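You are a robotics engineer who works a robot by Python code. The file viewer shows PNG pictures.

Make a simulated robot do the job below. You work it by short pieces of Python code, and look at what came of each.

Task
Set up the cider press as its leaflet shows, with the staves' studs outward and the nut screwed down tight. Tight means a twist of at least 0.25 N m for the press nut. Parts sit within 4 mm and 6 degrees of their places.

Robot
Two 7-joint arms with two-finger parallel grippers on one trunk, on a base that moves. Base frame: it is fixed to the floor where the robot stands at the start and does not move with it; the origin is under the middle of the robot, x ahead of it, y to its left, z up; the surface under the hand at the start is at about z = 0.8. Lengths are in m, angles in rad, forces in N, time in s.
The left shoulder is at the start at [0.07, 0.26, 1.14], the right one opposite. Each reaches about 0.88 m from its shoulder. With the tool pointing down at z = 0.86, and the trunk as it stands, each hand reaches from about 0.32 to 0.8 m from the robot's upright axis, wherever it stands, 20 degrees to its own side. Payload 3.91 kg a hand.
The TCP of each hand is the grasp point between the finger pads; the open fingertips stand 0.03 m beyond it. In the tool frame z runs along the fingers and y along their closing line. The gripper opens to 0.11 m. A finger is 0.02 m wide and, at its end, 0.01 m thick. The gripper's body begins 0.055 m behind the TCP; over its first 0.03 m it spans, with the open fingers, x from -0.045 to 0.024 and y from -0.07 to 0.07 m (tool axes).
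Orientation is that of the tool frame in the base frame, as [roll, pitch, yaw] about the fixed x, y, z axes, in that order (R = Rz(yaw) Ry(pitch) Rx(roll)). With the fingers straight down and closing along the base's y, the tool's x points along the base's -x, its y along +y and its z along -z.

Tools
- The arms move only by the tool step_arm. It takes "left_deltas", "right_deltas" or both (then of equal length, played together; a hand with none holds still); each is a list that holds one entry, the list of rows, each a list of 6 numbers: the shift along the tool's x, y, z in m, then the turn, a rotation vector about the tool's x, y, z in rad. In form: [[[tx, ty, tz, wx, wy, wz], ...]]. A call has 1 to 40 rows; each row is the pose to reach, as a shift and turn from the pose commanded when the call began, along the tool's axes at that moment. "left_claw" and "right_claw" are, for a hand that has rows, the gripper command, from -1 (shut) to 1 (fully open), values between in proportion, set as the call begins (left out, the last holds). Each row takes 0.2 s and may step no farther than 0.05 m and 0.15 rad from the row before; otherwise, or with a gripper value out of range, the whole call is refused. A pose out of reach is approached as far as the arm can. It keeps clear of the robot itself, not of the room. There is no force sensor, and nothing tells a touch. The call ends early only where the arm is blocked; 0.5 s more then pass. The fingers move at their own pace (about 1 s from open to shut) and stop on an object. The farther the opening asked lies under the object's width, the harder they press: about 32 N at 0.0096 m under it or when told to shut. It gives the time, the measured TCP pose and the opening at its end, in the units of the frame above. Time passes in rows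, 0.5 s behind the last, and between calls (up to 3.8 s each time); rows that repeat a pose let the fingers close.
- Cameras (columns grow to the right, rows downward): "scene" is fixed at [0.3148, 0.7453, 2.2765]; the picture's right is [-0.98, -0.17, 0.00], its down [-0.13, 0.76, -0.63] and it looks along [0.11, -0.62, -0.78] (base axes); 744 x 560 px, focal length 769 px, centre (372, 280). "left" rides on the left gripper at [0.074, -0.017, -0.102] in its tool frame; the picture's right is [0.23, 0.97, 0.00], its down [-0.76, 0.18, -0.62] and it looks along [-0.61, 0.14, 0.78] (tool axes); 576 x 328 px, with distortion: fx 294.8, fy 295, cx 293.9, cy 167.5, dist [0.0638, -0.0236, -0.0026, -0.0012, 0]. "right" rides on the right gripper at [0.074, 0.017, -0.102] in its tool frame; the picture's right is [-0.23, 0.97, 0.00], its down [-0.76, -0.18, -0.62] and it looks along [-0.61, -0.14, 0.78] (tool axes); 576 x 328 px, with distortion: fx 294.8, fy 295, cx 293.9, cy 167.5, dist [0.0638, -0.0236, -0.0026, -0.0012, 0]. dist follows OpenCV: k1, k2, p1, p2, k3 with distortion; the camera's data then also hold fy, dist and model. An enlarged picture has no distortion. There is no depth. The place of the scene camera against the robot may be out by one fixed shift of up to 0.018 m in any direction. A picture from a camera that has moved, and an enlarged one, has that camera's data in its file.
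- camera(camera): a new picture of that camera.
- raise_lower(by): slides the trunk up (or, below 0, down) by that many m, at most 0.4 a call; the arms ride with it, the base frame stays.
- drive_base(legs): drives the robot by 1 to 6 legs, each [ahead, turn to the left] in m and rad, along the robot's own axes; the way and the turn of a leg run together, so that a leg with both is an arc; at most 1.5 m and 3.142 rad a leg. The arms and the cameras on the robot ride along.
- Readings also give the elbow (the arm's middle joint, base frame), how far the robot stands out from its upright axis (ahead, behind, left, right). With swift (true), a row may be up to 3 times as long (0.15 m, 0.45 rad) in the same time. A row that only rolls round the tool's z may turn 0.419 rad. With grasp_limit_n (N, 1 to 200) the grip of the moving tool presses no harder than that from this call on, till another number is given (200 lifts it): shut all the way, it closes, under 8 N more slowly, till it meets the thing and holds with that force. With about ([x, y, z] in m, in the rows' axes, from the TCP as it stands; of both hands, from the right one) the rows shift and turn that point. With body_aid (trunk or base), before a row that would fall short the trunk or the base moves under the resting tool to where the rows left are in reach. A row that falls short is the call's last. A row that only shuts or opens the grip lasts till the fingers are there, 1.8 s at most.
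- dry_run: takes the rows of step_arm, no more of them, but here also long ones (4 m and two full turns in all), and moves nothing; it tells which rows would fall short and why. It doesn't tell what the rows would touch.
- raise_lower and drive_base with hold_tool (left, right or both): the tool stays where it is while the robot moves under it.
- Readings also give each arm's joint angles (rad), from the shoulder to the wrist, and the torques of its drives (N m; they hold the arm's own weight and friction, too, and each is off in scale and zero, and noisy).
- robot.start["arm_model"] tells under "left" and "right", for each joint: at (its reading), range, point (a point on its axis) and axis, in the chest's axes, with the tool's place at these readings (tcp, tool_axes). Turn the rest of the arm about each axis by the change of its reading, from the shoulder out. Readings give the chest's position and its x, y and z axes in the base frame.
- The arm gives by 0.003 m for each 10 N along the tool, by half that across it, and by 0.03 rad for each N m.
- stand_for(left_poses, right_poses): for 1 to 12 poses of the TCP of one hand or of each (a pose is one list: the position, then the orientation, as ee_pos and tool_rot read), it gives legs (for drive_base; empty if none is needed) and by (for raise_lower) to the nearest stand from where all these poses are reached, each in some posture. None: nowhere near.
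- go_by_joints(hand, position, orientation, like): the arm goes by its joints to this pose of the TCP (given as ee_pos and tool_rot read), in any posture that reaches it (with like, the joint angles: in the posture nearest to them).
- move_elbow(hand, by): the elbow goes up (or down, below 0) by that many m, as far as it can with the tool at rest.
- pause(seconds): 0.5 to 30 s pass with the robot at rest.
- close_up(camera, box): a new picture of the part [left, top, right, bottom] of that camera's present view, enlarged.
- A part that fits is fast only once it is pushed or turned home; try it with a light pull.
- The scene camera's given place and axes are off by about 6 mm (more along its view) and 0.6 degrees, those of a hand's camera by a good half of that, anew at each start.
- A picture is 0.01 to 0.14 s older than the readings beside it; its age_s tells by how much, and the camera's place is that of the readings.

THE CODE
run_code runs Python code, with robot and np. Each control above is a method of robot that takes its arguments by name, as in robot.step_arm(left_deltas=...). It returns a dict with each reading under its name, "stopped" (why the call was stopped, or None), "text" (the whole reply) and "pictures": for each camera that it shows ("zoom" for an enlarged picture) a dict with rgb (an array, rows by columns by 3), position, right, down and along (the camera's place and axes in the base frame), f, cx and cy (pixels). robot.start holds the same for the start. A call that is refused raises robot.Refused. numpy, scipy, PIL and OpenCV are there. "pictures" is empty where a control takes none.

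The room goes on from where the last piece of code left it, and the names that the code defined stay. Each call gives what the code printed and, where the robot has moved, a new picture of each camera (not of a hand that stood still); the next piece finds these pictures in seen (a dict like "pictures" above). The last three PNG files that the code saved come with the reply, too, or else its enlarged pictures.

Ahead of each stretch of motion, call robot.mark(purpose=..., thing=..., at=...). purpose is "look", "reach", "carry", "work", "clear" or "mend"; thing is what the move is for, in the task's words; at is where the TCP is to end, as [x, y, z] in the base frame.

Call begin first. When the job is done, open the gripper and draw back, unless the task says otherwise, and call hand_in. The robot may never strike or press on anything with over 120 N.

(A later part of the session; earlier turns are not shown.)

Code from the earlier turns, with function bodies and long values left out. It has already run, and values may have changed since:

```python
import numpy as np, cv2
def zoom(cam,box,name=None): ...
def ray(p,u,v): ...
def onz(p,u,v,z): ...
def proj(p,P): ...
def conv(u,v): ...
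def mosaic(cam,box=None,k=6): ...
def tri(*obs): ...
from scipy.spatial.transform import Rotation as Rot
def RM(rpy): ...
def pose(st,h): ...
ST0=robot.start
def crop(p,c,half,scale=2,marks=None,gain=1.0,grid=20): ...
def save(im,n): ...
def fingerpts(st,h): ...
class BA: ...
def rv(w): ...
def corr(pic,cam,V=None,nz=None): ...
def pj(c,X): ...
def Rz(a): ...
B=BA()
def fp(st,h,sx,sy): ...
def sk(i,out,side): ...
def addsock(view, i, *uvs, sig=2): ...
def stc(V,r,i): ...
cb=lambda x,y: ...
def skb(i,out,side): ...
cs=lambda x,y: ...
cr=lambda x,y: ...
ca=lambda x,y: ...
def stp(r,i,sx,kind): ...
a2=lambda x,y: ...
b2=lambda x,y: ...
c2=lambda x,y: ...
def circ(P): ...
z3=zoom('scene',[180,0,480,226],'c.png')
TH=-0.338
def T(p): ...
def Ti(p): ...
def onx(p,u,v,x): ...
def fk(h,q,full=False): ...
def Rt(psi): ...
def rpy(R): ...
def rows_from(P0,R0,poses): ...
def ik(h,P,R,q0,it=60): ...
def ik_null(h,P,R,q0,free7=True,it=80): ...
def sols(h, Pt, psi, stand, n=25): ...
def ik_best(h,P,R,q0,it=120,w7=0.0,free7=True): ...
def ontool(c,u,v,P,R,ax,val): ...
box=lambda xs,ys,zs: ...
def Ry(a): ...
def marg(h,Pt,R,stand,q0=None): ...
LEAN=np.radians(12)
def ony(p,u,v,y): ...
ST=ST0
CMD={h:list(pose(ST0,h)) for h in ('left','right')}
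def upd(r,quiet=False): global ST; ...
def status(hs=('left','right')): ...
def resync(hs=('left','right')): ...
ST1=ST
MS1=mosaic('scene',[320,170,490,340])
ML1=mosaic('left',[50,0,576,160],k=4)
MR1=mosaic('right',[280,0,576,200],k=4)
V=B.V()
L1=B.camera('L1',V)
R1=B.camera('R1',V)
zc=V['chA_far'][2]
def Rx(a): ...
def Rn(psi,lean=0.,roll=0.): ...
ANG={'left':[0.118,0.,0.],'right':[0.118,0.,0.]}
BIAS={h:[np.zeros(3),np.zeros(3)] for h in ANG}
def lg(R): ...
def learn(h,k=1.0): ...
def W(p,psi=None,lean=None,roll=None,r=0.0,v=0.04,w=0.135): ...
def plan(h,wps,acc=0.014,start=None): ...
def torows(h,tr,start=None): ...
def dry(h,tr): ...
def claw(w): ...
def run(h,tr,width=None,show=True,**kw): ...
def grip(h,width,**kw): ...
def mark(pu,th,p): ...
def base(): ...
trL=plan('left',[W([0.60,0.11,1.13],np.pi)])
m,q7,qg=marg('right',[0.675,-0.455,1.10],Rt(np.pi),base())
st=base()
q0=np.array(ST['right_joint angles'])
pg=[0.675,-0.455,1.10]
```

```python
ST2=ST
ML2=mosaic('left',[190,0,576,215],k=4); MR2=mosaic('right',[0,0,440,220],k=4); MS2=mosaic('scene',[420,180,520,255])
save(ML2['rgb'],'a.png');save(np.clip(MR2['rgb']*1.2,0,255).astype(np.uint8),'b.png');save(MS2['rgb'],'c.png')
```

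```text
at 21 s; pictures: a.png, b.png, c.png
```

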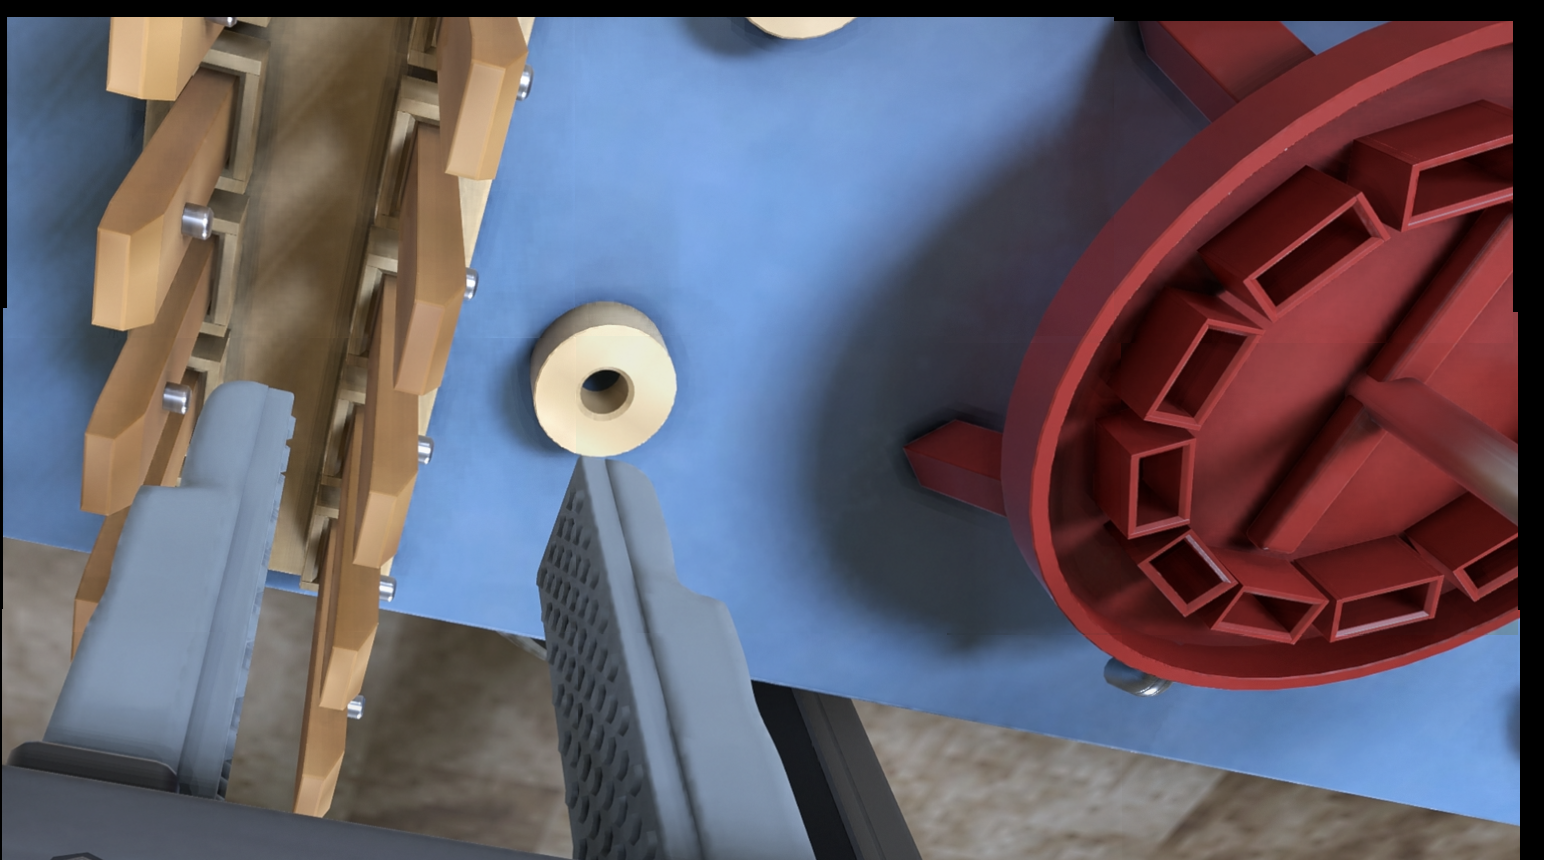

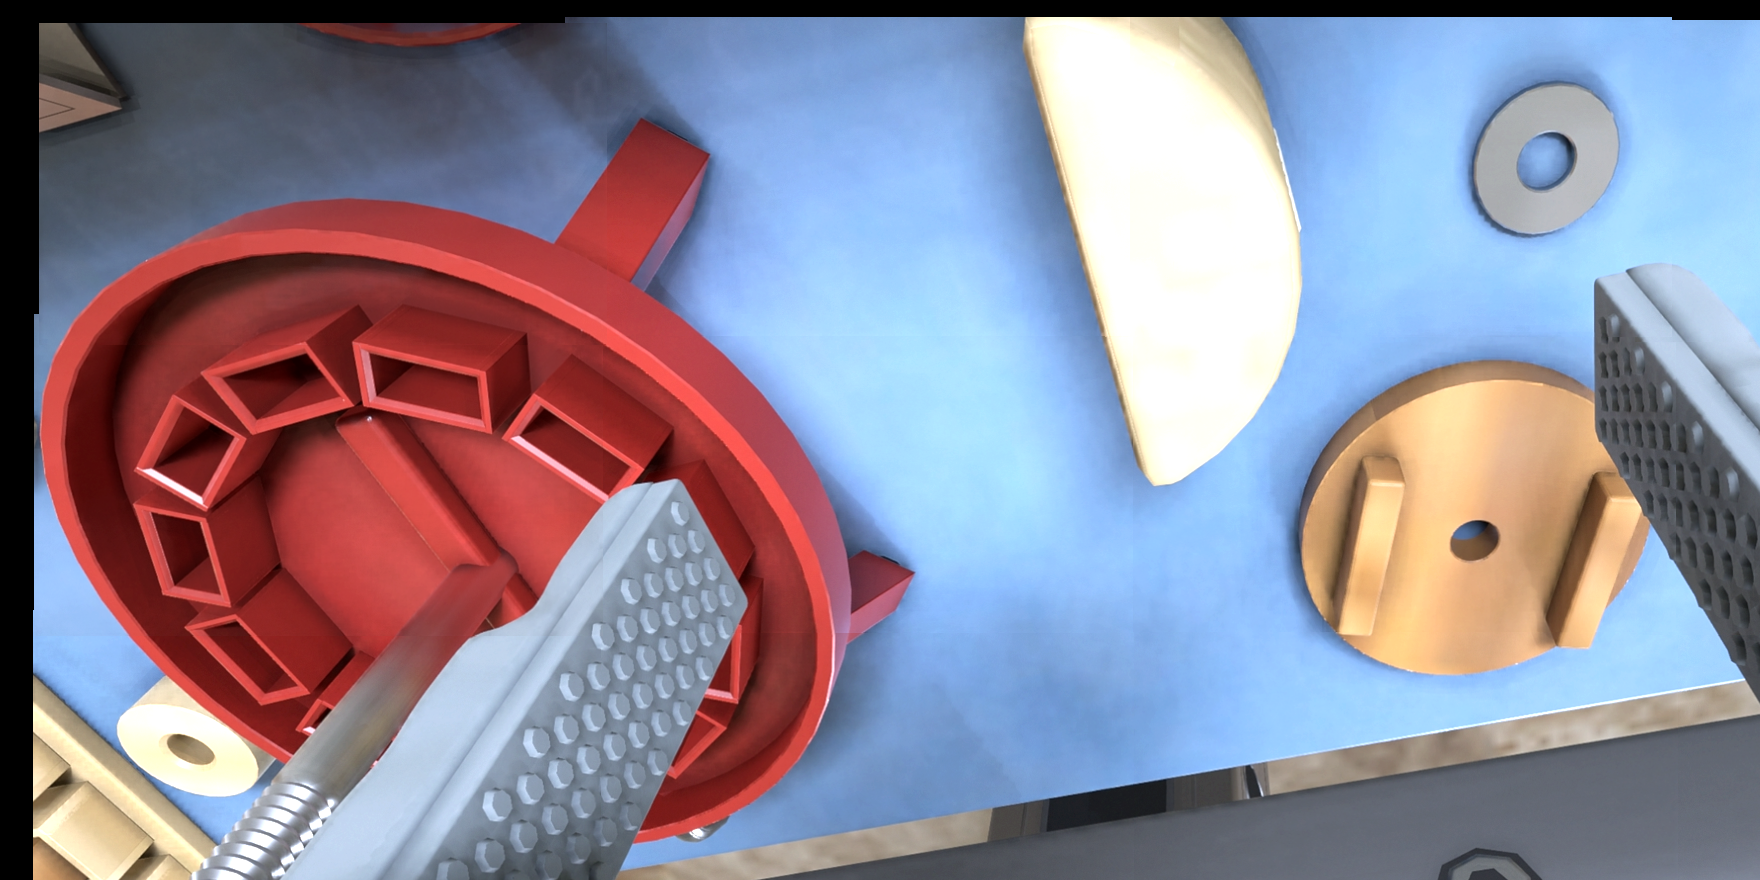

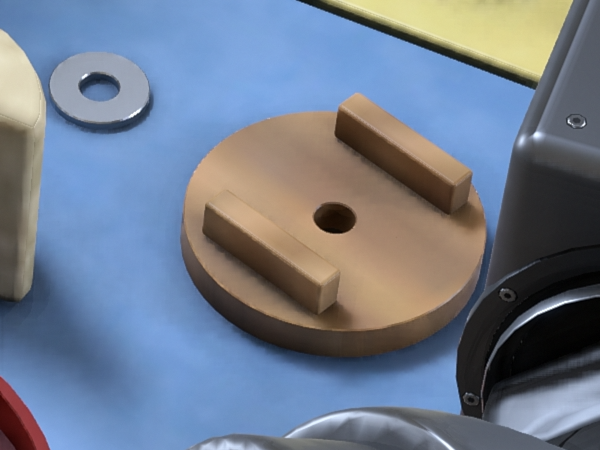

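```python
B.view('L2','left',ML2,ST2);B.view('R2','right',MR2,ST2);B.view('S2','scene',MS2)
SOCKC=[(f'sock{i}_{o}{s}',sk(i,o,s)) for i in range(12) for o in (0,1) for s in(-1,1)]
STVC=[(f'sv{r}{i}{sx}{k}',stp(r,i,sx,k)) for r in range(2) for i in range(6) for sx in(-1,1) for k in('t-','t+')]
def auto(view,picks,cands,sig=1.5,groups=True):
    V=B.V(); c=B.camera(view,V); U=np.array([pj(c,f(V)) for _,f in cands]); Pk=np.array(picks,float)
    best=None
    for dx in range(-16,17,2):
        for dy in range(-16,17,2):
            d=np.linalg.norm(Pk[:,None]-U[None]-[dx,dy],axis=2); s=np.minimum(d.min(1),8).sum()
            if best is None or s<best[0]: best=(s,dx,dy,d)
    print(view,'shift',best[1:3],'dist',best[3].min(1).round(0))
    for p,j,dd in zip(Pk,best[3].argmin(1),best[3].min(1)):
        if dd<9: B.add(view,cands[j][1],p,sig,cands[j][0])
auto('L2',[(1402,230),(1412,166),(1363,192),(1390,238),(1272,320),(1245,278),(1208,318),(1262,332),(1197,430),(1144,419),(1131,453),(1196,437),(1189,523),(1128,540),(1138,566),(1190,531),(1237,582),(1187,616),(1243,585),(1328,599),(1293,644),(1211,628),(1335,603),(1443,574),(1434,618),(1329,641),(1453,572),(1476,601)],SOCKC)
auto('L2',[(98,229),(131,235),(124,330),(92,324),(107,92),(140,98),(83,432),(110,436),(105,515),(81,511),(468,61),(505,66),(481,180),(445,174),(416,302),(447,306),(420,394),(394,390),(369,495),(393,498),(374,567),(353,563)],STVC)
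auto('R2',[(352,342),(490,370),(492,432),(363,403),(304,341),(354,404),(247,434),(201,373),(175,395),(246,438),(206,509),(135,469),(134,503),(207,512),(231,606),(167,597),(185,627),(237,614),(311,692),(264,704),(535,391),(645,468),(503,437)],SOCKC)
B.pt('washer',('R2',(1546,160)));B.pt('plate',('R2',(1474,540)),('S2',(335,217)));B.pt('block1',('R2',(189,748)),('L2',(607,394)),sig=2);B.pt('leafcorner',('R2',(122,107)),sig=3)
B.add('L2',fp(ST2,'left',1,-1),(294,393),3,'fing',noise=False);B.add('L2',fp(ST2,'left',1,1),(580,456),3,'fing',noise=False);B.add('L2',fp(ST2,'left',-1,1),(537,572),3,'fing',noise=False)
B.solve(show=4); B.show('cam_scene','cam_left','cam_right','fing','press','sock','zfloor','rack','rackp','stv','spindle','nut','knob','block1','block2','seamT','chA_near','chA_far','legtip','washer','plate','pk_bot2','pk_top2',*[k for k in B.P if k[:2]=='nz'])
```

```text
L2 shift (-12, -2) dist [1. 2. 0. 2. 2. 3. 1. 4. 1. 0. 1. 1. 2. 3. 3. 3. 1. 3. 1. 1. 2. 2. 3. 0. 3. 1. 2. 3.]
L2 shift (-12, -4) dist [1. 1. 1. 0. 1. 4. 2. 5. 2. 2. 5. 4. 4. 1. 2. 4. 4. 2. 4. 3. 3. 2.]
R2 shift (-6, 2) dist [1. 6. 2. 2. 2. 1. 5. 1. 1. 0. 2. 3. 3. 1. 1. 3. 2. 1. 1. 1. 4. 4. 2.]
rms px 1.8694130873425192 cost 159.5331919041751 n 325
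  big L0b fing [-3.9 -3.2]
  big S0 ftip [-2.3 -4.8]
  big S0 ftip [ 2.1 -6.2]
  big R0 sock11_01 [3.3 2.3]
  big L1 sock3_01 [2.6 5. ]
  big L1 sock3_11 [0.4 4.3]
  big L1 sock11_11 [-4.1  0.1]
  big L2 sv04-1t- [-4.4  0.6]
  big R2 sock11_1-1 [-4.4  0.6]
  big L2 fing [6.1 5.3]
  big L2 fing [4.7 3.4]
  big L2 fing [3.8 8.9]
cam_scene [-0.0023  0.0006 -0.0106 -0.0079  0.0064  0.0021] +- [0.0021 0.0023 0.0026 0.0014 0.0012 0.0013]
cam_left [-0.0006  0.0017 -0.0071  0.0001 -0.0043 -0.0028] +- [0.0003 0.0004 0.0009 0.0015 0.0011 0.0011]
cam_right [ 0.0048  0.0043  0.0048 -0.0004  0.0052  0.0001] +- [0.0003 0.0004 0.0008 0.0017 0.0014 0.0011]
fing [0.0098 0.0007 0.0296] +- [0.0001 0.0003 0.0005]
press [ 0.4819 -0.3944 -0.3019  0.9035] +- [0.0003 0.0004 0.0012 0.0009]
sock [0.0667 0.0852 0.0164] +- [0.0001 0.0001 0.0001]
zfloor [0.8782] +- [0.0011]
rack [ 0.4302 -0.0436 -0.3374  0.9816] +- [0.0005 0.0006 0.0022 0.0008]
rackp [0.0499 0.0698 0.0002] +- [0.0001 0.0003 0.0003]
stv [ 0.011  -0.0009  0.006   0.0058  0.0117  0.0129] +- [0.0001 0.0002 0.0002 0.0002 0.0003 0.0001]
spindle [ 0.4824 -0.3949  1.0839] +- [0.0005 0.0004 0.0011]
nut [ 0.5908 -0.6819  0.8298] +- [0.0009 0.0009 0.0017]
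knob [ 0.6003 -0.6161  0.8387] +- [0.0008 0.0008 0.0015]
block1 [ 0.4791 -0.1525  0.8232] +- [0.0006 0.0007 0.0012]
block2 [ 0.6203 -0.2172  0.8232] +- [0.0008 0.0008 0.0012]
seamT [ 0.6156 -0.8104  0.9027] +- [0.0009 0.001  0.0017]
chA_near [ 0.406  -0.6021  0.9116] +- [0.0007 0.001  0.0018]
chA_far [ 0.5152 -0.641   0.9116] +- [0.001  0.0013 0.0018]
legtip [ 0.5918 -0.3267  0.8004] +- [0.0011 0.0014 0.0019]
washer [ 0.3864 -0.7381  0.8045] +- [0.0007 0.0008 0.0016]
plate [ 0.2755 -0.662   0.8181] +- [0.0008 0.0007 0.0014]
pk_bot2 [0.4306 0.017  0.8109] +- [0.0007 0.0008 0.0018]
pk_top2 [0.4306 0.017  0.8417] +- [0.0007 0.0008 0.0014]
nz_R0 [ 0.0001 -0.0002 -0.0001  0.      0.0001 -0.    ] +- [0.0004 0.0004 0.0004 0.0009 0.0009 0.0009]
nz_L0 [-0.      0.0002 -0.0002 -0.0001 -0.0001 -0.0004] +- [0.0004 0.0004 0.0004 0.0009 0.0009 0.0009]
nz_L1 [-0.      0.0004 -0.0001 -0.0004  0.0001  0.0004] +- [0.0004 0.0005 0.0005 0.0009 0.0008 0.0009]
nz_R1 [-0.0001 -0.0001  0.      0.0002 -0.0002 -0.0003] +- [0.0005 0.0005 0.0005 0.0009 0.0009 0.001 ]
nz_L2 [0.0009 0.0001 0.0001 0.0002 0.0007 0.    ] +- [0.0005 0.0004 0.0004 0.0009 0.001  0.0009]
nz_R2 [-0.0003 -0.0002  0.0001  0.      0.0002 -0.0001] +- [0.0005 0.0005 0.0004 0.0009 0.0009 0.0009]
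at 21 s; pictures: none, as the robot has not moved
```

```python
V=B.V(); R2=B.camera('R2',V)
print('A flat silhouette',[T(onz(R2,*p,0.909)).round(4) for p in [(1023,45),(1085,270),(1140,470)]],'apex',T(onz(R2,1298,230,0.903)))
An,Af=T(V['chA_near']),T(V['chA_far']); print(An,Af)
yawA=np.arctan2(*(Af-An)[[1,0]]); midA=(An+Af)/2; print(yawA,midA)
PC=T([*V['press'][:2],0]); PYAW=V['press'][2]-TH; print('press',PC,PYAW)
uA=np.array([np.cos(yawA),np.sin(yawA),0]); nA=np.array([np.sin(yawA),-np.cos(yawA),0])
gA=midA+nA*(0.027-0.0045)-uA*0.0275; gA[2]=0.9135
print(gA)
learn('right')
tz=T(Rn(np.pi+yawA,LEAN)[:,2])
tr=plan('right',[W(gA-tz*0.05,np.pi+yawA,LEAN,r=0.02),W(gA,v=0.018)]); print(dry('right',tr))
mark('reach','pomace half',gA); run('right',tr,width=0.076)
```

```text
A flat silhouette [array([ 0.6958, -0.4315,  0.909 ]), array([ 0.6441, -0.4311,  0.909 ]), array([ 0.5866, -0.4306,  0.909 ])] apex [ 0.6396 -0.4845  0.903 ]
[ 0.5826 -0.4334  0.9116] [ 0.6987 -0.4339  0.9116]
-0.004599770274543436 [ 0.6406 -0.4336  0.9116]
press [ 0.5854 -0.2123  0.    ] 0.03607370542082056
[ 0.613  -0.456   0.9135]
every row is in reach
STOPPED stopped in row 9 (right hand): the arm was blocked; the commanded pose is now the measured one
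clock: 23.8
left_ee_pos: [0.6037, -0.0934, 1.1298]
left_tool_rot: [3.139, 0.002, -0.34]
left_width: 0.0361
left_joint angles: [2.306, 0.728, -2.292, 2.047, -1.162, 0.386, -0.489]
left_joint torques: [14.36, -6.92, 9.02, -1.82, 0.17, -0.16, 0.12]
left_elbow: [0.4842, 0.1022, 1.4631]
right_ee_pos: [0.432, -0.6348, 0.9394]
right_tool_rot: [3.074, -0.259, -0.335]
right_width: 0.0765
right_joint angles: [1.73, 0.449, -2.208, 2.307, -1.196, -0.48, 0.354]
right_joint torques: [12.83, -0.3, 5.63, 1.8, 0.61, 0.14, -0.07]
right_elbow: [0.4016, -0.7978, 1.3202]
right joints allow a turn about the tool's z of: [2.618, -3.316]
trunk travel left (down, up): [-0.793, 0.147]
robot x, y, heading: [0.0752, -0.3144, -0.22]
stands out: [0.57, 0.284, 0.576, 0.478]
chest position: [0.0771, -0.3116, 1.2807]
chest axes: [[0.9761, -0.2172, -0.0005], [0.2172, 0.9761, -0.0006], [0.0006, 0.0005, 1.0]]
stopped in row 9 (right hand): the arm was blocked; the commanded pose is now the measured one
Traceback (most recent call last):
  File "code28", line 13, in <module>
    mark('reach','pomace half',gA); run('right',tr,width=0.076)
                                    ~~~^^^^^^^^^^^^^^^^^^^^^^^^
  File "code24", line 54, in run
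    if r.get('stopped'): print(r['text']); raise RuntimeError('stopped')
                                           ^^^^^^^^^^^^^^^^^^^^^^^^^^^^^
RuntimeError: stopped
at 24 s; pictures: scene, right
```

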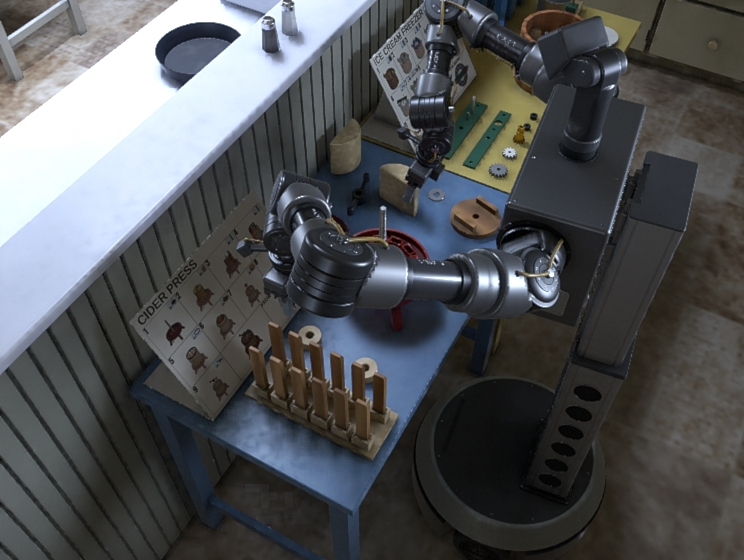

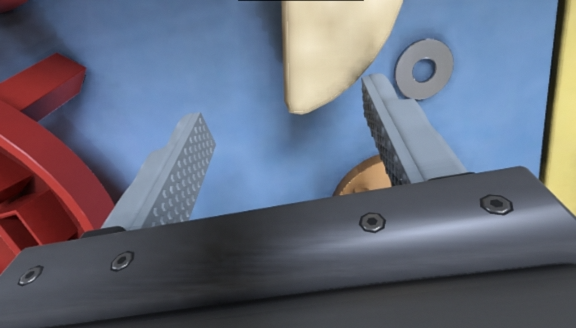

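```python
resync(('right',)); status(('right',))
MS3=mosaic('scene',[350,120,474,240]); MR3=mosaic('right',[150,0,480,200],k=3)
V=B.V(); c=corr(MS3,'scene'); old=np.array([V['chA_near'],V['chA_far'],[*V['chA_near'][:2],0.8],[*V['chA_far'][:2],0.8]])
save(crop(MS3,(372,360),(372,360),1.5,proj(c,old),gain=1.2),'a.png'); save(crop(MR3,(495,300),(495,300),1.5,proj(corr(MR3,'right'),old)),'b.png')
for p,R,a in tr: print(T(p).round(4),np.round(a,3))
```

```text
right T [ 0.6181 -0.4556  0.9394] err mm [0. 0. 0.] mrad [0. 0. 0.] w 0.0765 q [ 1.73  0.45 -2.21  2.31 -1.2  -0.48  0.35] tau [12.83, -0.3, 5.63, 1.8, 0.61, 0.14, -0.07]
t 23.8 base [0.0752, -0.3144, -0.22] chest [0.0771, -0.3116, 1.2807]
[ 0.6721 -0.455   1.0944] [3.141 0.009 0.   ]
[ 0.6635 -0.455   1.0778] [3.141 0.034 0.   ]
[ 0.6491 -0.4551  1.0501] [3.14  0.076 0.   ]
[ 0.6317 -0.4552  1.0166] [3.139 0.127 0.   ]
[ 0.6143 -0.4552  0.9832] [3.138 0.178 0.   ]
[ 0.6066 -0.4553  0.9544] [3.137 0.207 0.   ]
[ 0.6094 -0.4553  0.9357] [3.137 0.209 0.   ]
[ 0.6128 -0.4553  0.9199] [3.137 0.209 0.   ]
[ 0.6141 -0.4553  0.9138] [3.137 0.209 0.   ]
at 24 s; pictures: a.png, b.png
```

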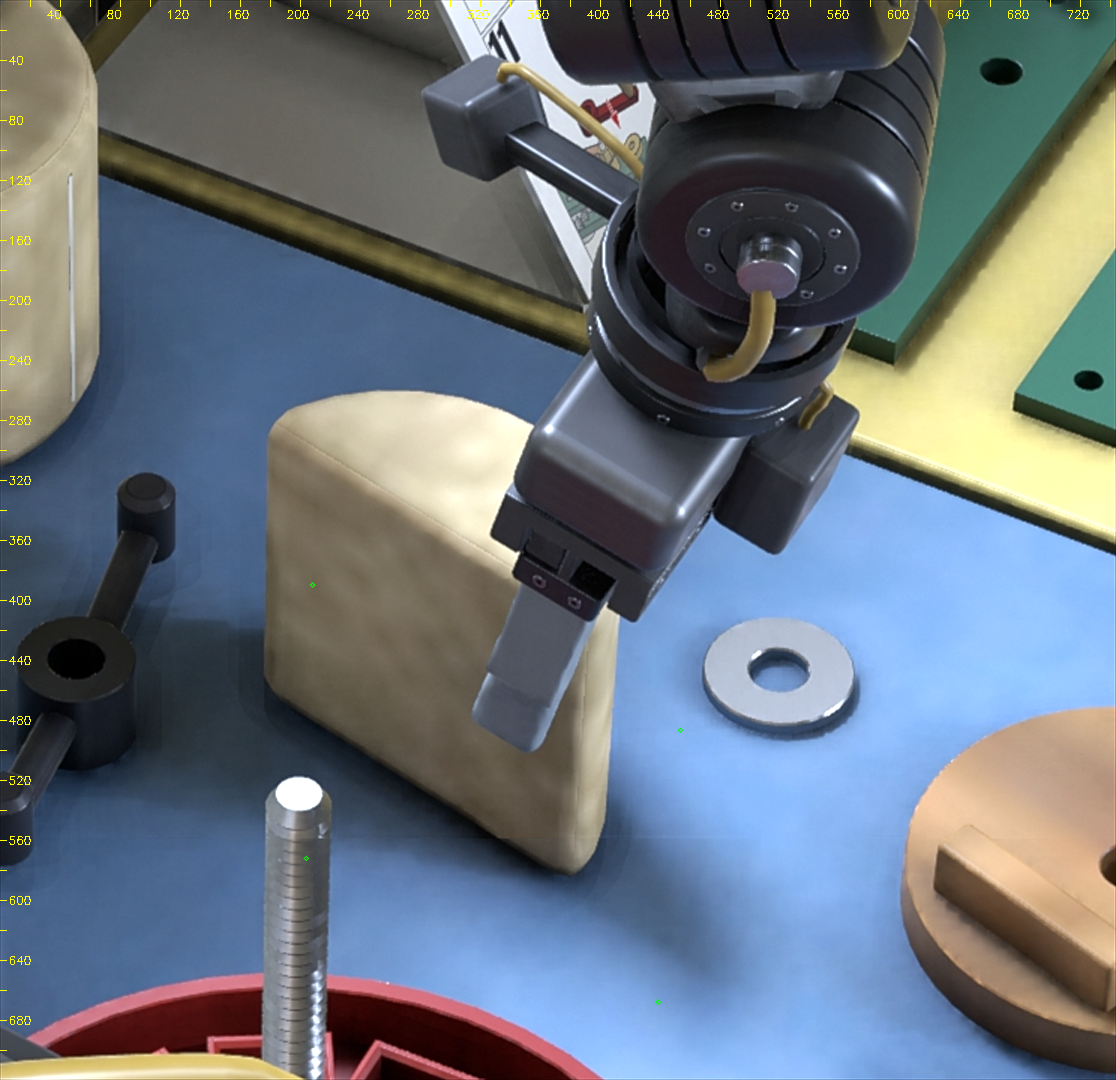

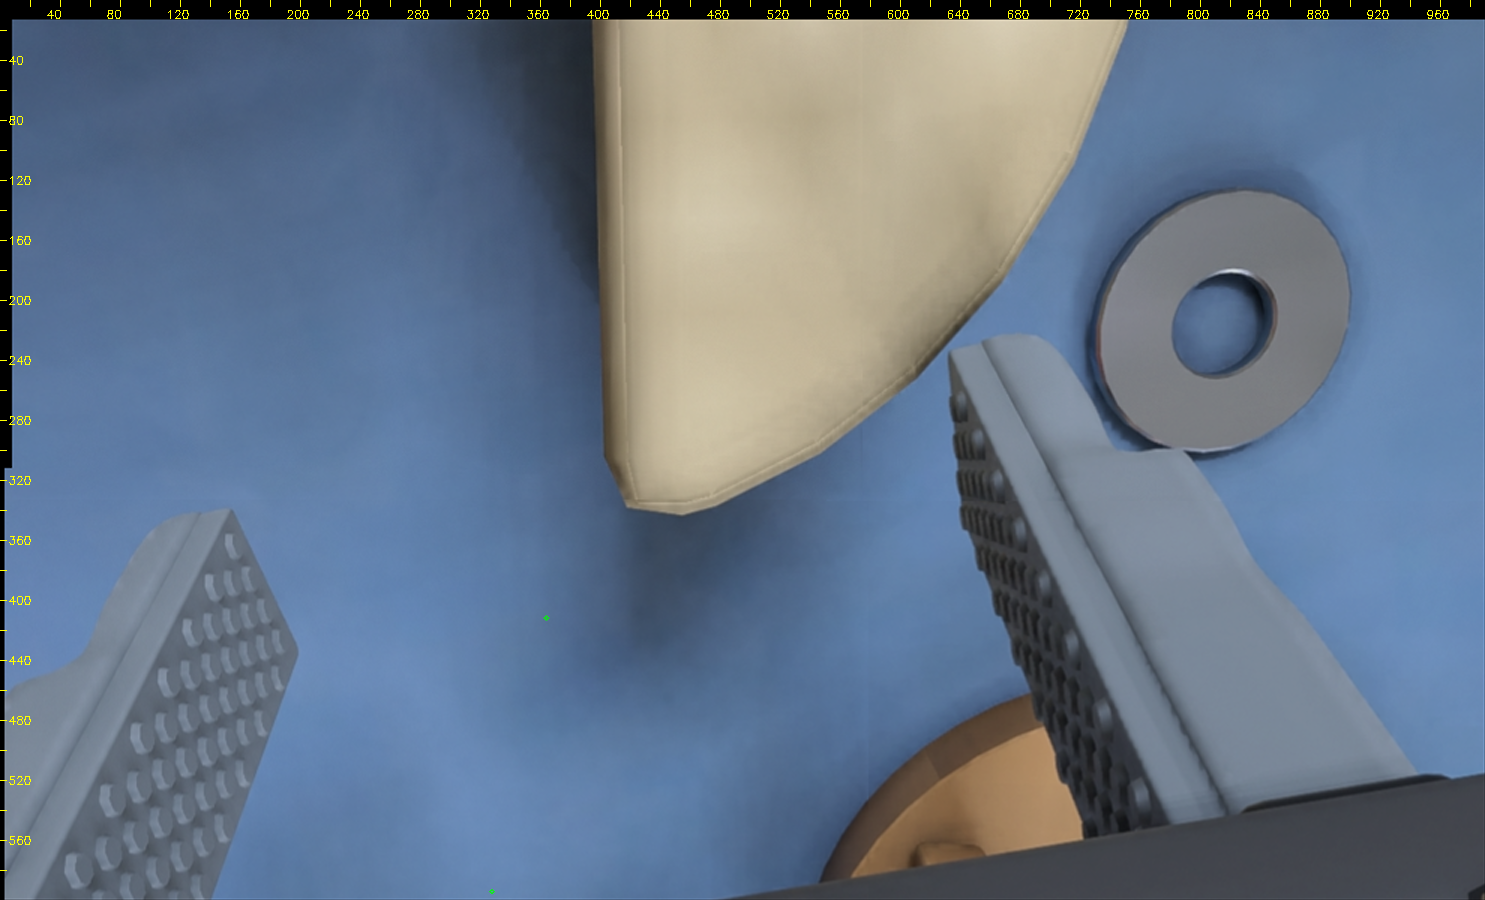

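```python
V=B.V(); c=corr(MS3,'scene'); R3=corr(MR3,'right'); s15=lambda x,y:((x-.25)/1.5,(y-.25)/1.5)
zc=0.9116
far=T(onz(c,*s15(277,425),zc)); near=T(onz(R3,*s15(637,500),zc)); print('far',far,'near',near,np.linalg.norm(far-near),np.arctan2(*(far-near)[[1,0]]))
print('chord seam R3',[T(onz(R3,*s15(*p),zc)).round(4) for p in [(618,30),(623,250),(630,455)]],'scene',[T(onz(c,*s15(*p),zc)).round(4) for p in [(400,497),(505,560)]])
print('bottom',[T(onz(c,*s15(*p),0.803)).round(4) for p in [(268,685),(565,873)]])
print('arc',circ([T(onz(R3,*s15(*p),zc)) for p in [(712,495),(815,443),(910,372),(995,275),(1065,155),(1115,30)]]+[T(onz(c,*s15(*p),zc)) for p in [(300,407),(390,394),(480,407)]]))
st=base(); q=np.array(ST2['right_joint angles']); Q=[q]
def toC(p,R,st): return Rz(st[2]).T@(T(p)-[st[0],st[1],st[3]]),Rz(st[2]+TH).T@R
for p,R,a in tr:
    q,ok=ik('right',*toC(p,R,st),q); Q.append(q)
Q=np.array(Q); print(Q.round(2))
for k in (3,4,5,6,7):
    P,R,ax,pt=fk('right',Q[k],True); J=np.cross(ax,P+0.03*R[:,2]-pt); print(k,((Rz(st[2])@J.T)[1]*(Q[k+1]-Q[k])/0.2).round(3))
print(fk('right',np.array(ST['right_joint angles']))[0],toC(*pose(ST,'right'),st)[0])
```

```text
far [ 0.7385 -0.4863  0.9116] near [ 0.6255 -0.4621  0.9116] 0.11561382540956565 -0.21102792236800005
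chord seam R3 [array([ 0.6696, -0.4709,  0.9116]), array([ 0.6505, -0.4667,  0.9116]), array([ 0.6304, -0.4625,  0.9116])] scene [array([ 0.6937, -0.4773,  0.9116]), array([ 0.6557, -0.4692,  0.9116])]
bottom [array([ 0.7412, -0.4885,  0.803 ]), array([ 0.6281, -0.4631,  0.803 ])]
arc (array([ 0.685 , -0.4605]), np.float64(0.06202432943877089), np.float64(0.0007066988882441644))
[[ 2.14  0.56 -2.13  2.05 -1.14  0.31 -0.03]
 [ 2.13  0.56 -2.13  2.07 -1.14  0.29 -0.01]
 [ 2.1   0.56 -2.14  2.12 -1.12  0.21  0.03]
 [ 2.05  0.56 -2.15  2.2  -1.1   0.07  0.1 ]
 [ 1.97  0.55 -2.18  2.28 -1.08 -0.11  0.19]
 [ 1.89  0.51 -2.22  2.35 -1.08 -0.3   0.27]
 [ 1.81  0.49 -2.25  2.35 -1.07 -0.42  0.29]
 [ 1.76  0.49 -2.26  2.31 -1.06 -0.46  0.26]
 [ 1.72  0.49 -2.27  2.27 -1.04 -0.49  0.22]
 [ 1.7   0.49 -2.27  2.25 -1.03 -0.49  0.2 ]]
3 [-0.011  0.019 -0.05  -0.009  0.024  0.02  -0.   ]
4 [-0.015  0.037 -0.067 -0.006  0.005  0.038 -0.   ]
5 [-0.015  0.03  -0.059 -0.     0.006  0.037 -0.   ]
6 [-0.011 -0.    -0.021  0.     0.022  0.012  0.   ]
7 [-0.009 -0.003 -0.013 -0.004  0.025  0.007  0.   ]
[ 0.4166 -0.2382 -0.3411] [ 0.4181 -0.2348 -0.3413]
at 24 s; pictures: none, as the robot has not moved
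```

```python
P,R=pose(ST,'right'); print('pads',[ontool(R3,*s15(*p),P,R,0,0.0098).round(4) for p in [(232,510),(949,350)]])
yawA=-0.2110; midA=(far+near)/2
uA=np.array([np.cos(yawA),np.sin(yawA),0]); nA=np.array([np.sin(yawA),-np.cos(yawA),0])
gA=midA+nA*0.0235-uA*0.0275; gA[2]=0.9135
ANG['right']=[np.pi,LEAN,0]; BIAS['right']=[np.zeros(3),np.zeros(3)]
tz=T(Rn(np.pi+yawA,LEAN)[:,2]); hov=gA-tz*0.047
tr=plan('right',[W(T(P)+[-0.006,0,0.03],r=0.012,v=0.02),W(hov,np.pi+yawA,LEAN,v=0.02,w=0.08)]); print(dry('right',tr))
mark('mend','pomace half',hov); run('right',tr,width=0.09)
```

```text
pads [array([ 0.0098, -0.0378,  0.027 ]), array([0.0098, 0.0389, 0.028 ])]
every row is in reach
6 rows
right T [ 0.6401 -0.4906  0.9592] err mm [-0.9 -1.  -0.3] mrad [20.3  5.7 -0.1] w 0.0901 q [ 1.78  0.65 -2.17  2.25 -1.14 -0.34  0.29] tau [13.96, -1.85, 6.67, 1.2, -0.05, -0.28, -0.07]
t 25.4 base [0.0751, -0.3144, -0.222] chest [0.076, -0.3143, 1.2811]
at 25 s; pictures: scene, right
```

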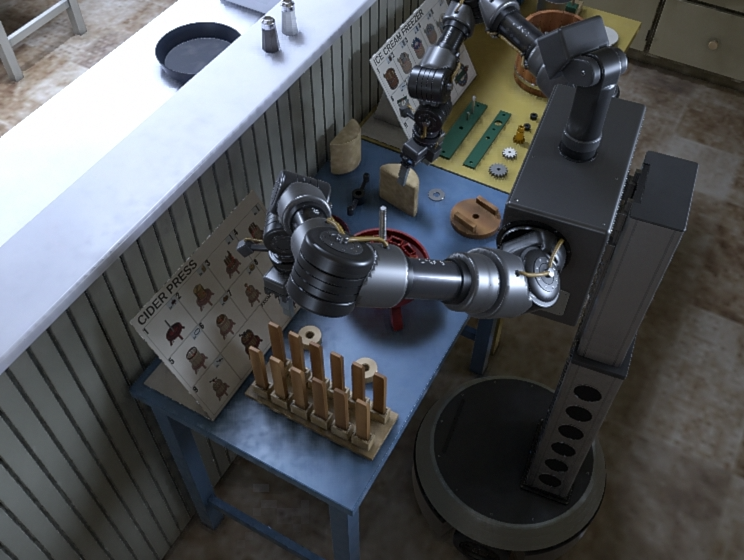

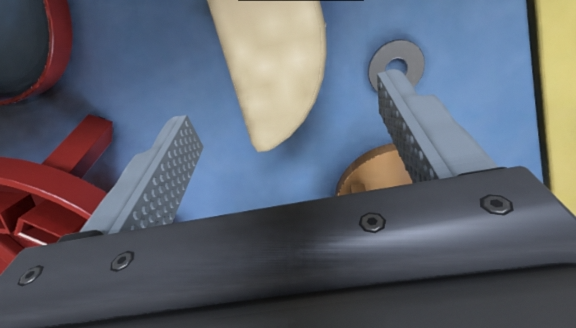

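```python
def cheese_outline(mid,yaw,z=0.9116):
    u=np.array([np.cos(yaw),np.sin(yaw),0]); n=np.array([np.sin(yaw),-np.cos(yaw),0]); C=np.array([mid[0],mid[1],z])-n*0.0132
    a=np.linspace(-1,1,25)*np.arccos(0.0132/0.0605)
    return np.array([Ti(C+0.0605*(np.cos(t)*n+np.sin(t)*u)) for t in a]+[Ti(C+0.0132*n+s*u) for s in np.linspace(-.058,.058,13)])
def look(cam,box,pts=None,name='a.png',scale=2,gain=1.0):
    z=zoom(cam,box); c=corr(z,cam); H,Wd=z['rgb'].shape[:2]
    save(crop(z,(Wd//2,H//2),(Wd//2,H//2),scale,None if pts is None else proj(c,pts),gain=gain),name); return z,c
resync(('right',))
P,R=pose(ST,'right')
down=np.array([Ti(gA)+Rn(np.pi+yawA,LEAN)@[sx*0.01,sy*0.045,zz] for sx in(-1,1) for sy in(-1,1) for zz in (0.03,0.002)])
z,c=look('right',[130,0,450,182],np.r_[cheese_outline(midA,yawA),down],scale=2.5)
```

```text
at 25 s; pictures: a.png
```

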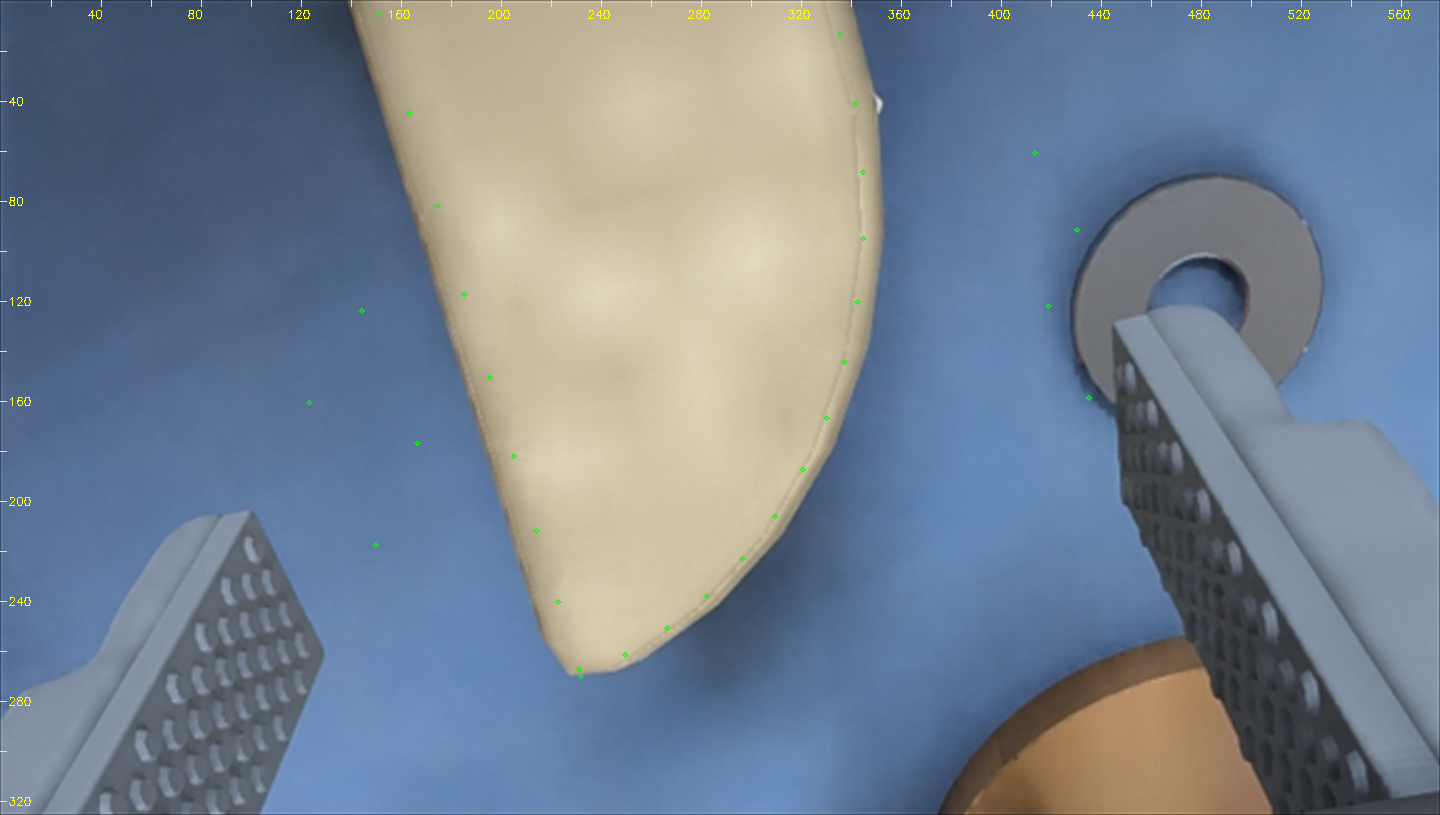

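```python
tr=plan('right',[W(gA,np.pi+yawA,LEAN,v=0.012)],acc=0.008)
mark('reach','pomace half',gA); run('right',tr)
z,c=look('right',[130,0,450,182],cheese_outline(midA,yawA),scale=2)
```

```text
6 rows
right T [ 0.65   -0.4914  0.9139] err mm [-0.1  0.1  0.4] mrad [-10.    5.4  -0.4] w 0.0901 q [ 1.65  0.62 -2.18  2.13 -1.1  -0.44  0.2 ] tau [14.69, -0.51, 6.83, 1.75, -0.03, -0.29, -0.05]
t 27.0 base [0.0751, -0.3144, -0.222] chest [0.0779, -0.3134, 1.2861]
at 27 s; pictures: scene, right, a.png
```

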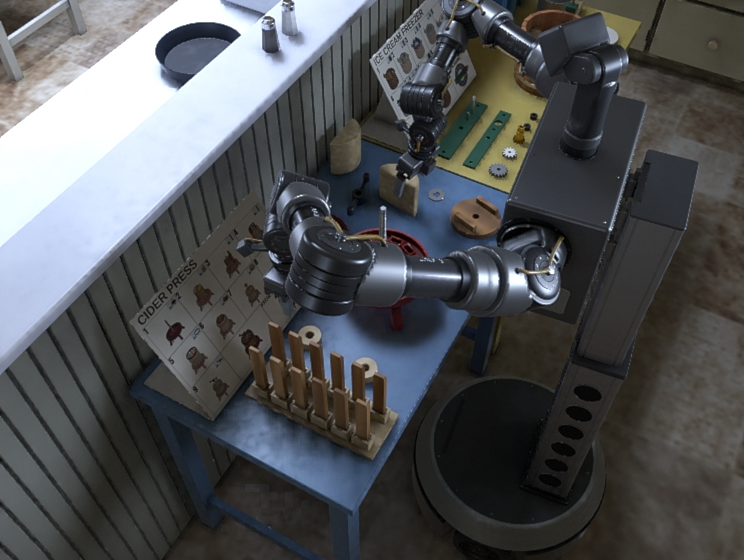

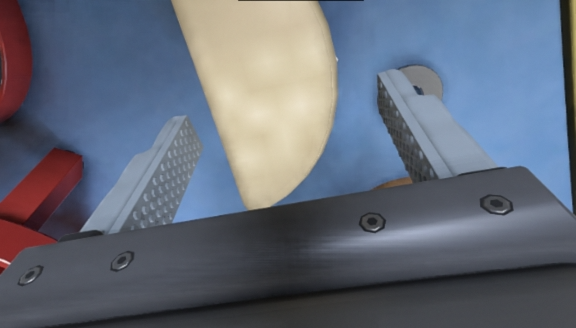

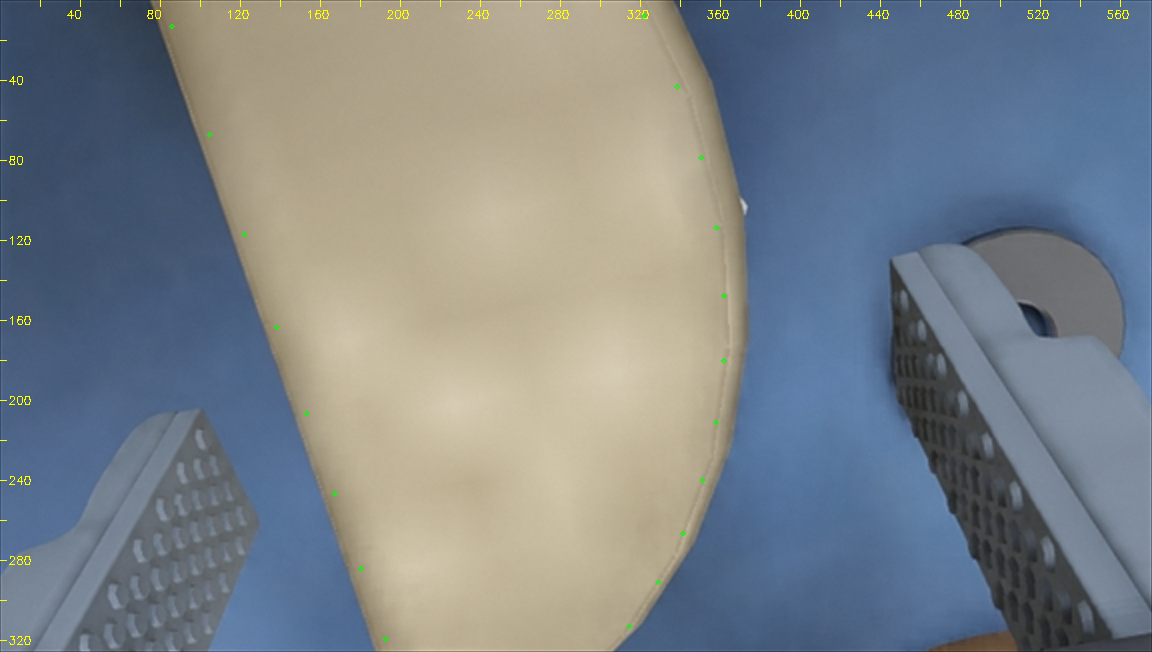

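```python
grip('right',0.035)
z,c=look('right',[130,0,450,182],cheese_outline(midA,yawA),scale=2)
```

```text
1 rows
right T [ 0.6502 -0.4921  0.9137] err mm [-0.2 -0.7  0.2] mrad [-10.    5.4  -0.4] w 0.0524 q [ 1.65  0.62 -2.18  2.13 -1.1  -0.44  0.21] tau [15.25, -0.69, 7.05, 1.2, -0.18, -0.33, -0.12]
t 28.0 base [0.0751, -0.3144, -0.222] chest [0.0777, -0.3132, 1.286]
at 28 s; pictures: scene, right, a.png
```

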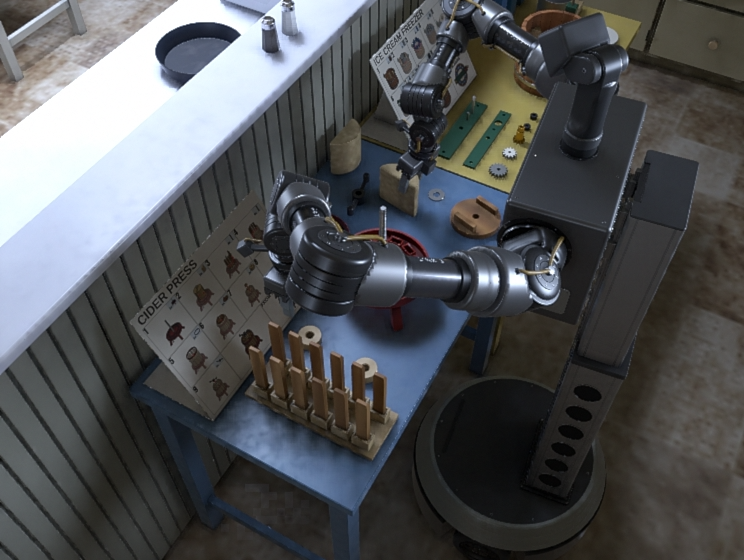

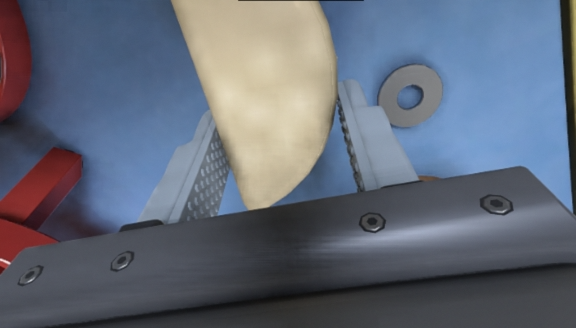

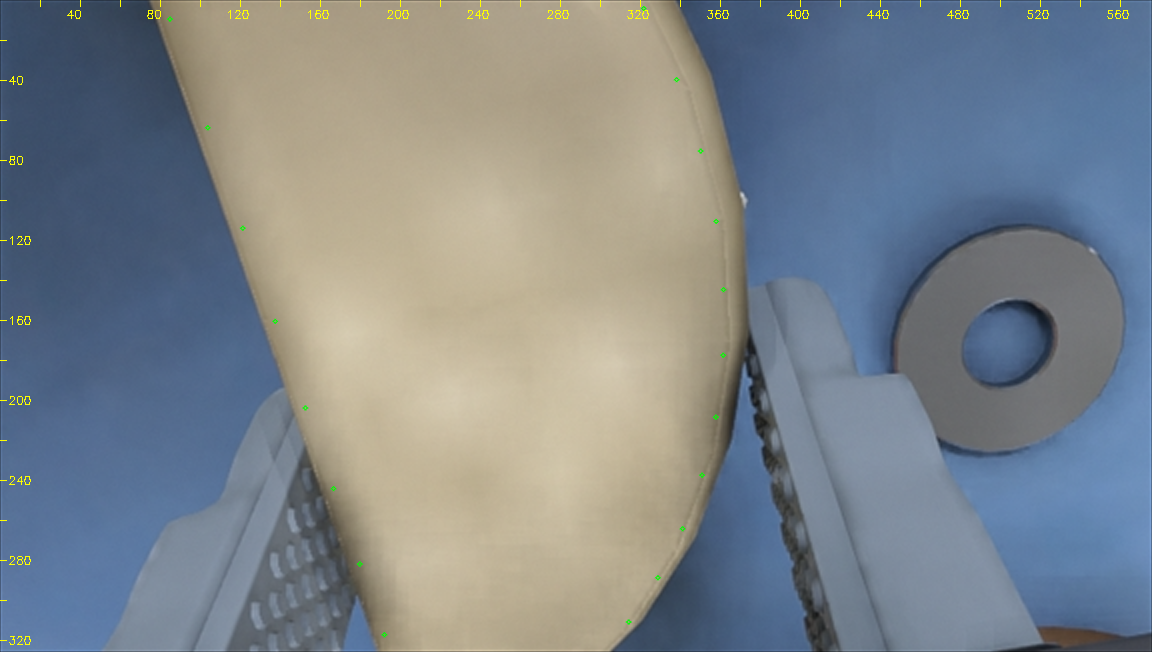

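```python
HOLD={}
def hold(h,Po,Ro):  # object pose in table coordinates
    P,R=pose(ST,h); HOLD[h]=(R.T@(Ti(Po)-P),R.T@Rz(TH)@Ro)
def objnow(h):
    P,R=pose(ST,h); return T(P+R@HOLD[h][0]),Rz(TH).T@R@HOLD[h][1]
def angs(R,near):
    e=Rot.from_matrix(Rz(TH).T@R@np.diag([-1.,1,-1])).as_euler('xyz'); psi=e[2]+2*np.pi*np.round((near-e[2])/(2*np.pi)); return psi,e[1],-e[0]
def WO(h,Po,Ro,near=None,**kw):
    R=Rz(TH)@Ro@HOLD[h][1].T; P=Ti(Po)-R@HOLD[h][0]
    return W(T(P),*angs(R,ANG[h][0] if near is None else near),**kw)
def sync(h):
    resync((h,)); ANG[h]=list(angs(CMD[h][1],ANG[h][0]))
ZT=0.801; ZF=0.8785
CA=midA-nA*0.0132; CA[2]=ZT
hold('right',CA,Rz(yawA)); sync('right')
def cheese_pts(Po,Ro):
    a=np.linspace(-1,1,19)*np.arccos(0.0132/0.0605)
    L=[[0.0605*np.sin(t),-0.0605*np.cos(t),0.1106] for t in a]+[[s,-0.0132,0.1106] for s in np.linspace(-.058,.058,9)]
    L+=[[s*0.061,-0.011,z] for s in(-1,1) for z in np.linspace(0.004,0.106,6)]+[[0.064*np.sin(t),-0.064*np.cos(t),0.003] for t in a]+[[s,-0.0102,0.003] for s in np.linspace(-.058,.058,9)]
    return np.array([Ti(Po+Ro@np.array(l)) for l in L])
Rp=Rz(PYAW); nP=Rp@[0,-1,0]
wps=[WO('right',CA+[0,0,0.05],Rz(yawA),r=0.025,v=0.02),WO('right',PC+nP*0.13+[0,0,0.935],Rp,r=0.04,v=0.03),WO('right',PC+nP*0.012+[0,0,0.922],Rp,v=0.022)]
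tr=plan('right',wps,acc=0.008); print(dry('right',tr))
mark('carry','pomace half',wps[-1]['p']); run('right',tr)
print(objnow('right'))
z,c=look('right',[100,0,450,200],cheese_pts(*objnow('right')),scale=2)
z2,c2_=look('scene',[330,180,454,300],cheese_pts(*objnow('right')),'b.png',scale=1.5,gain=1.3)
```

```text
every row is in reach
16 rows
right T [ 0.559  -0.264   1.0359] err mm [-1.3 -0.9  1.2] mrad [ 6.2 -3.   1.4] w 0.0524 q [ 1.96 -0.06 -1.97  2.24 -1.16 -0.09  0.75] tau [15.31, 3.09, 7.94, -0.33, -0.55, -0.33, -0.09]
t 31.9 base [0.0751, -0.3144, -0.222] chest [0.0772, -0.3128, 1.2884]
(array([ 0.585 , -0.2248,  0.9235]), array([[ 0.9993, -0.0375, -0.0007],
       [ 0.0375,  0.9993, -0.0069],
       [ 0.001 ,  0.0068,  1.    ]]))
at 32 s; pictures: scene, right, a.png, b.png
```

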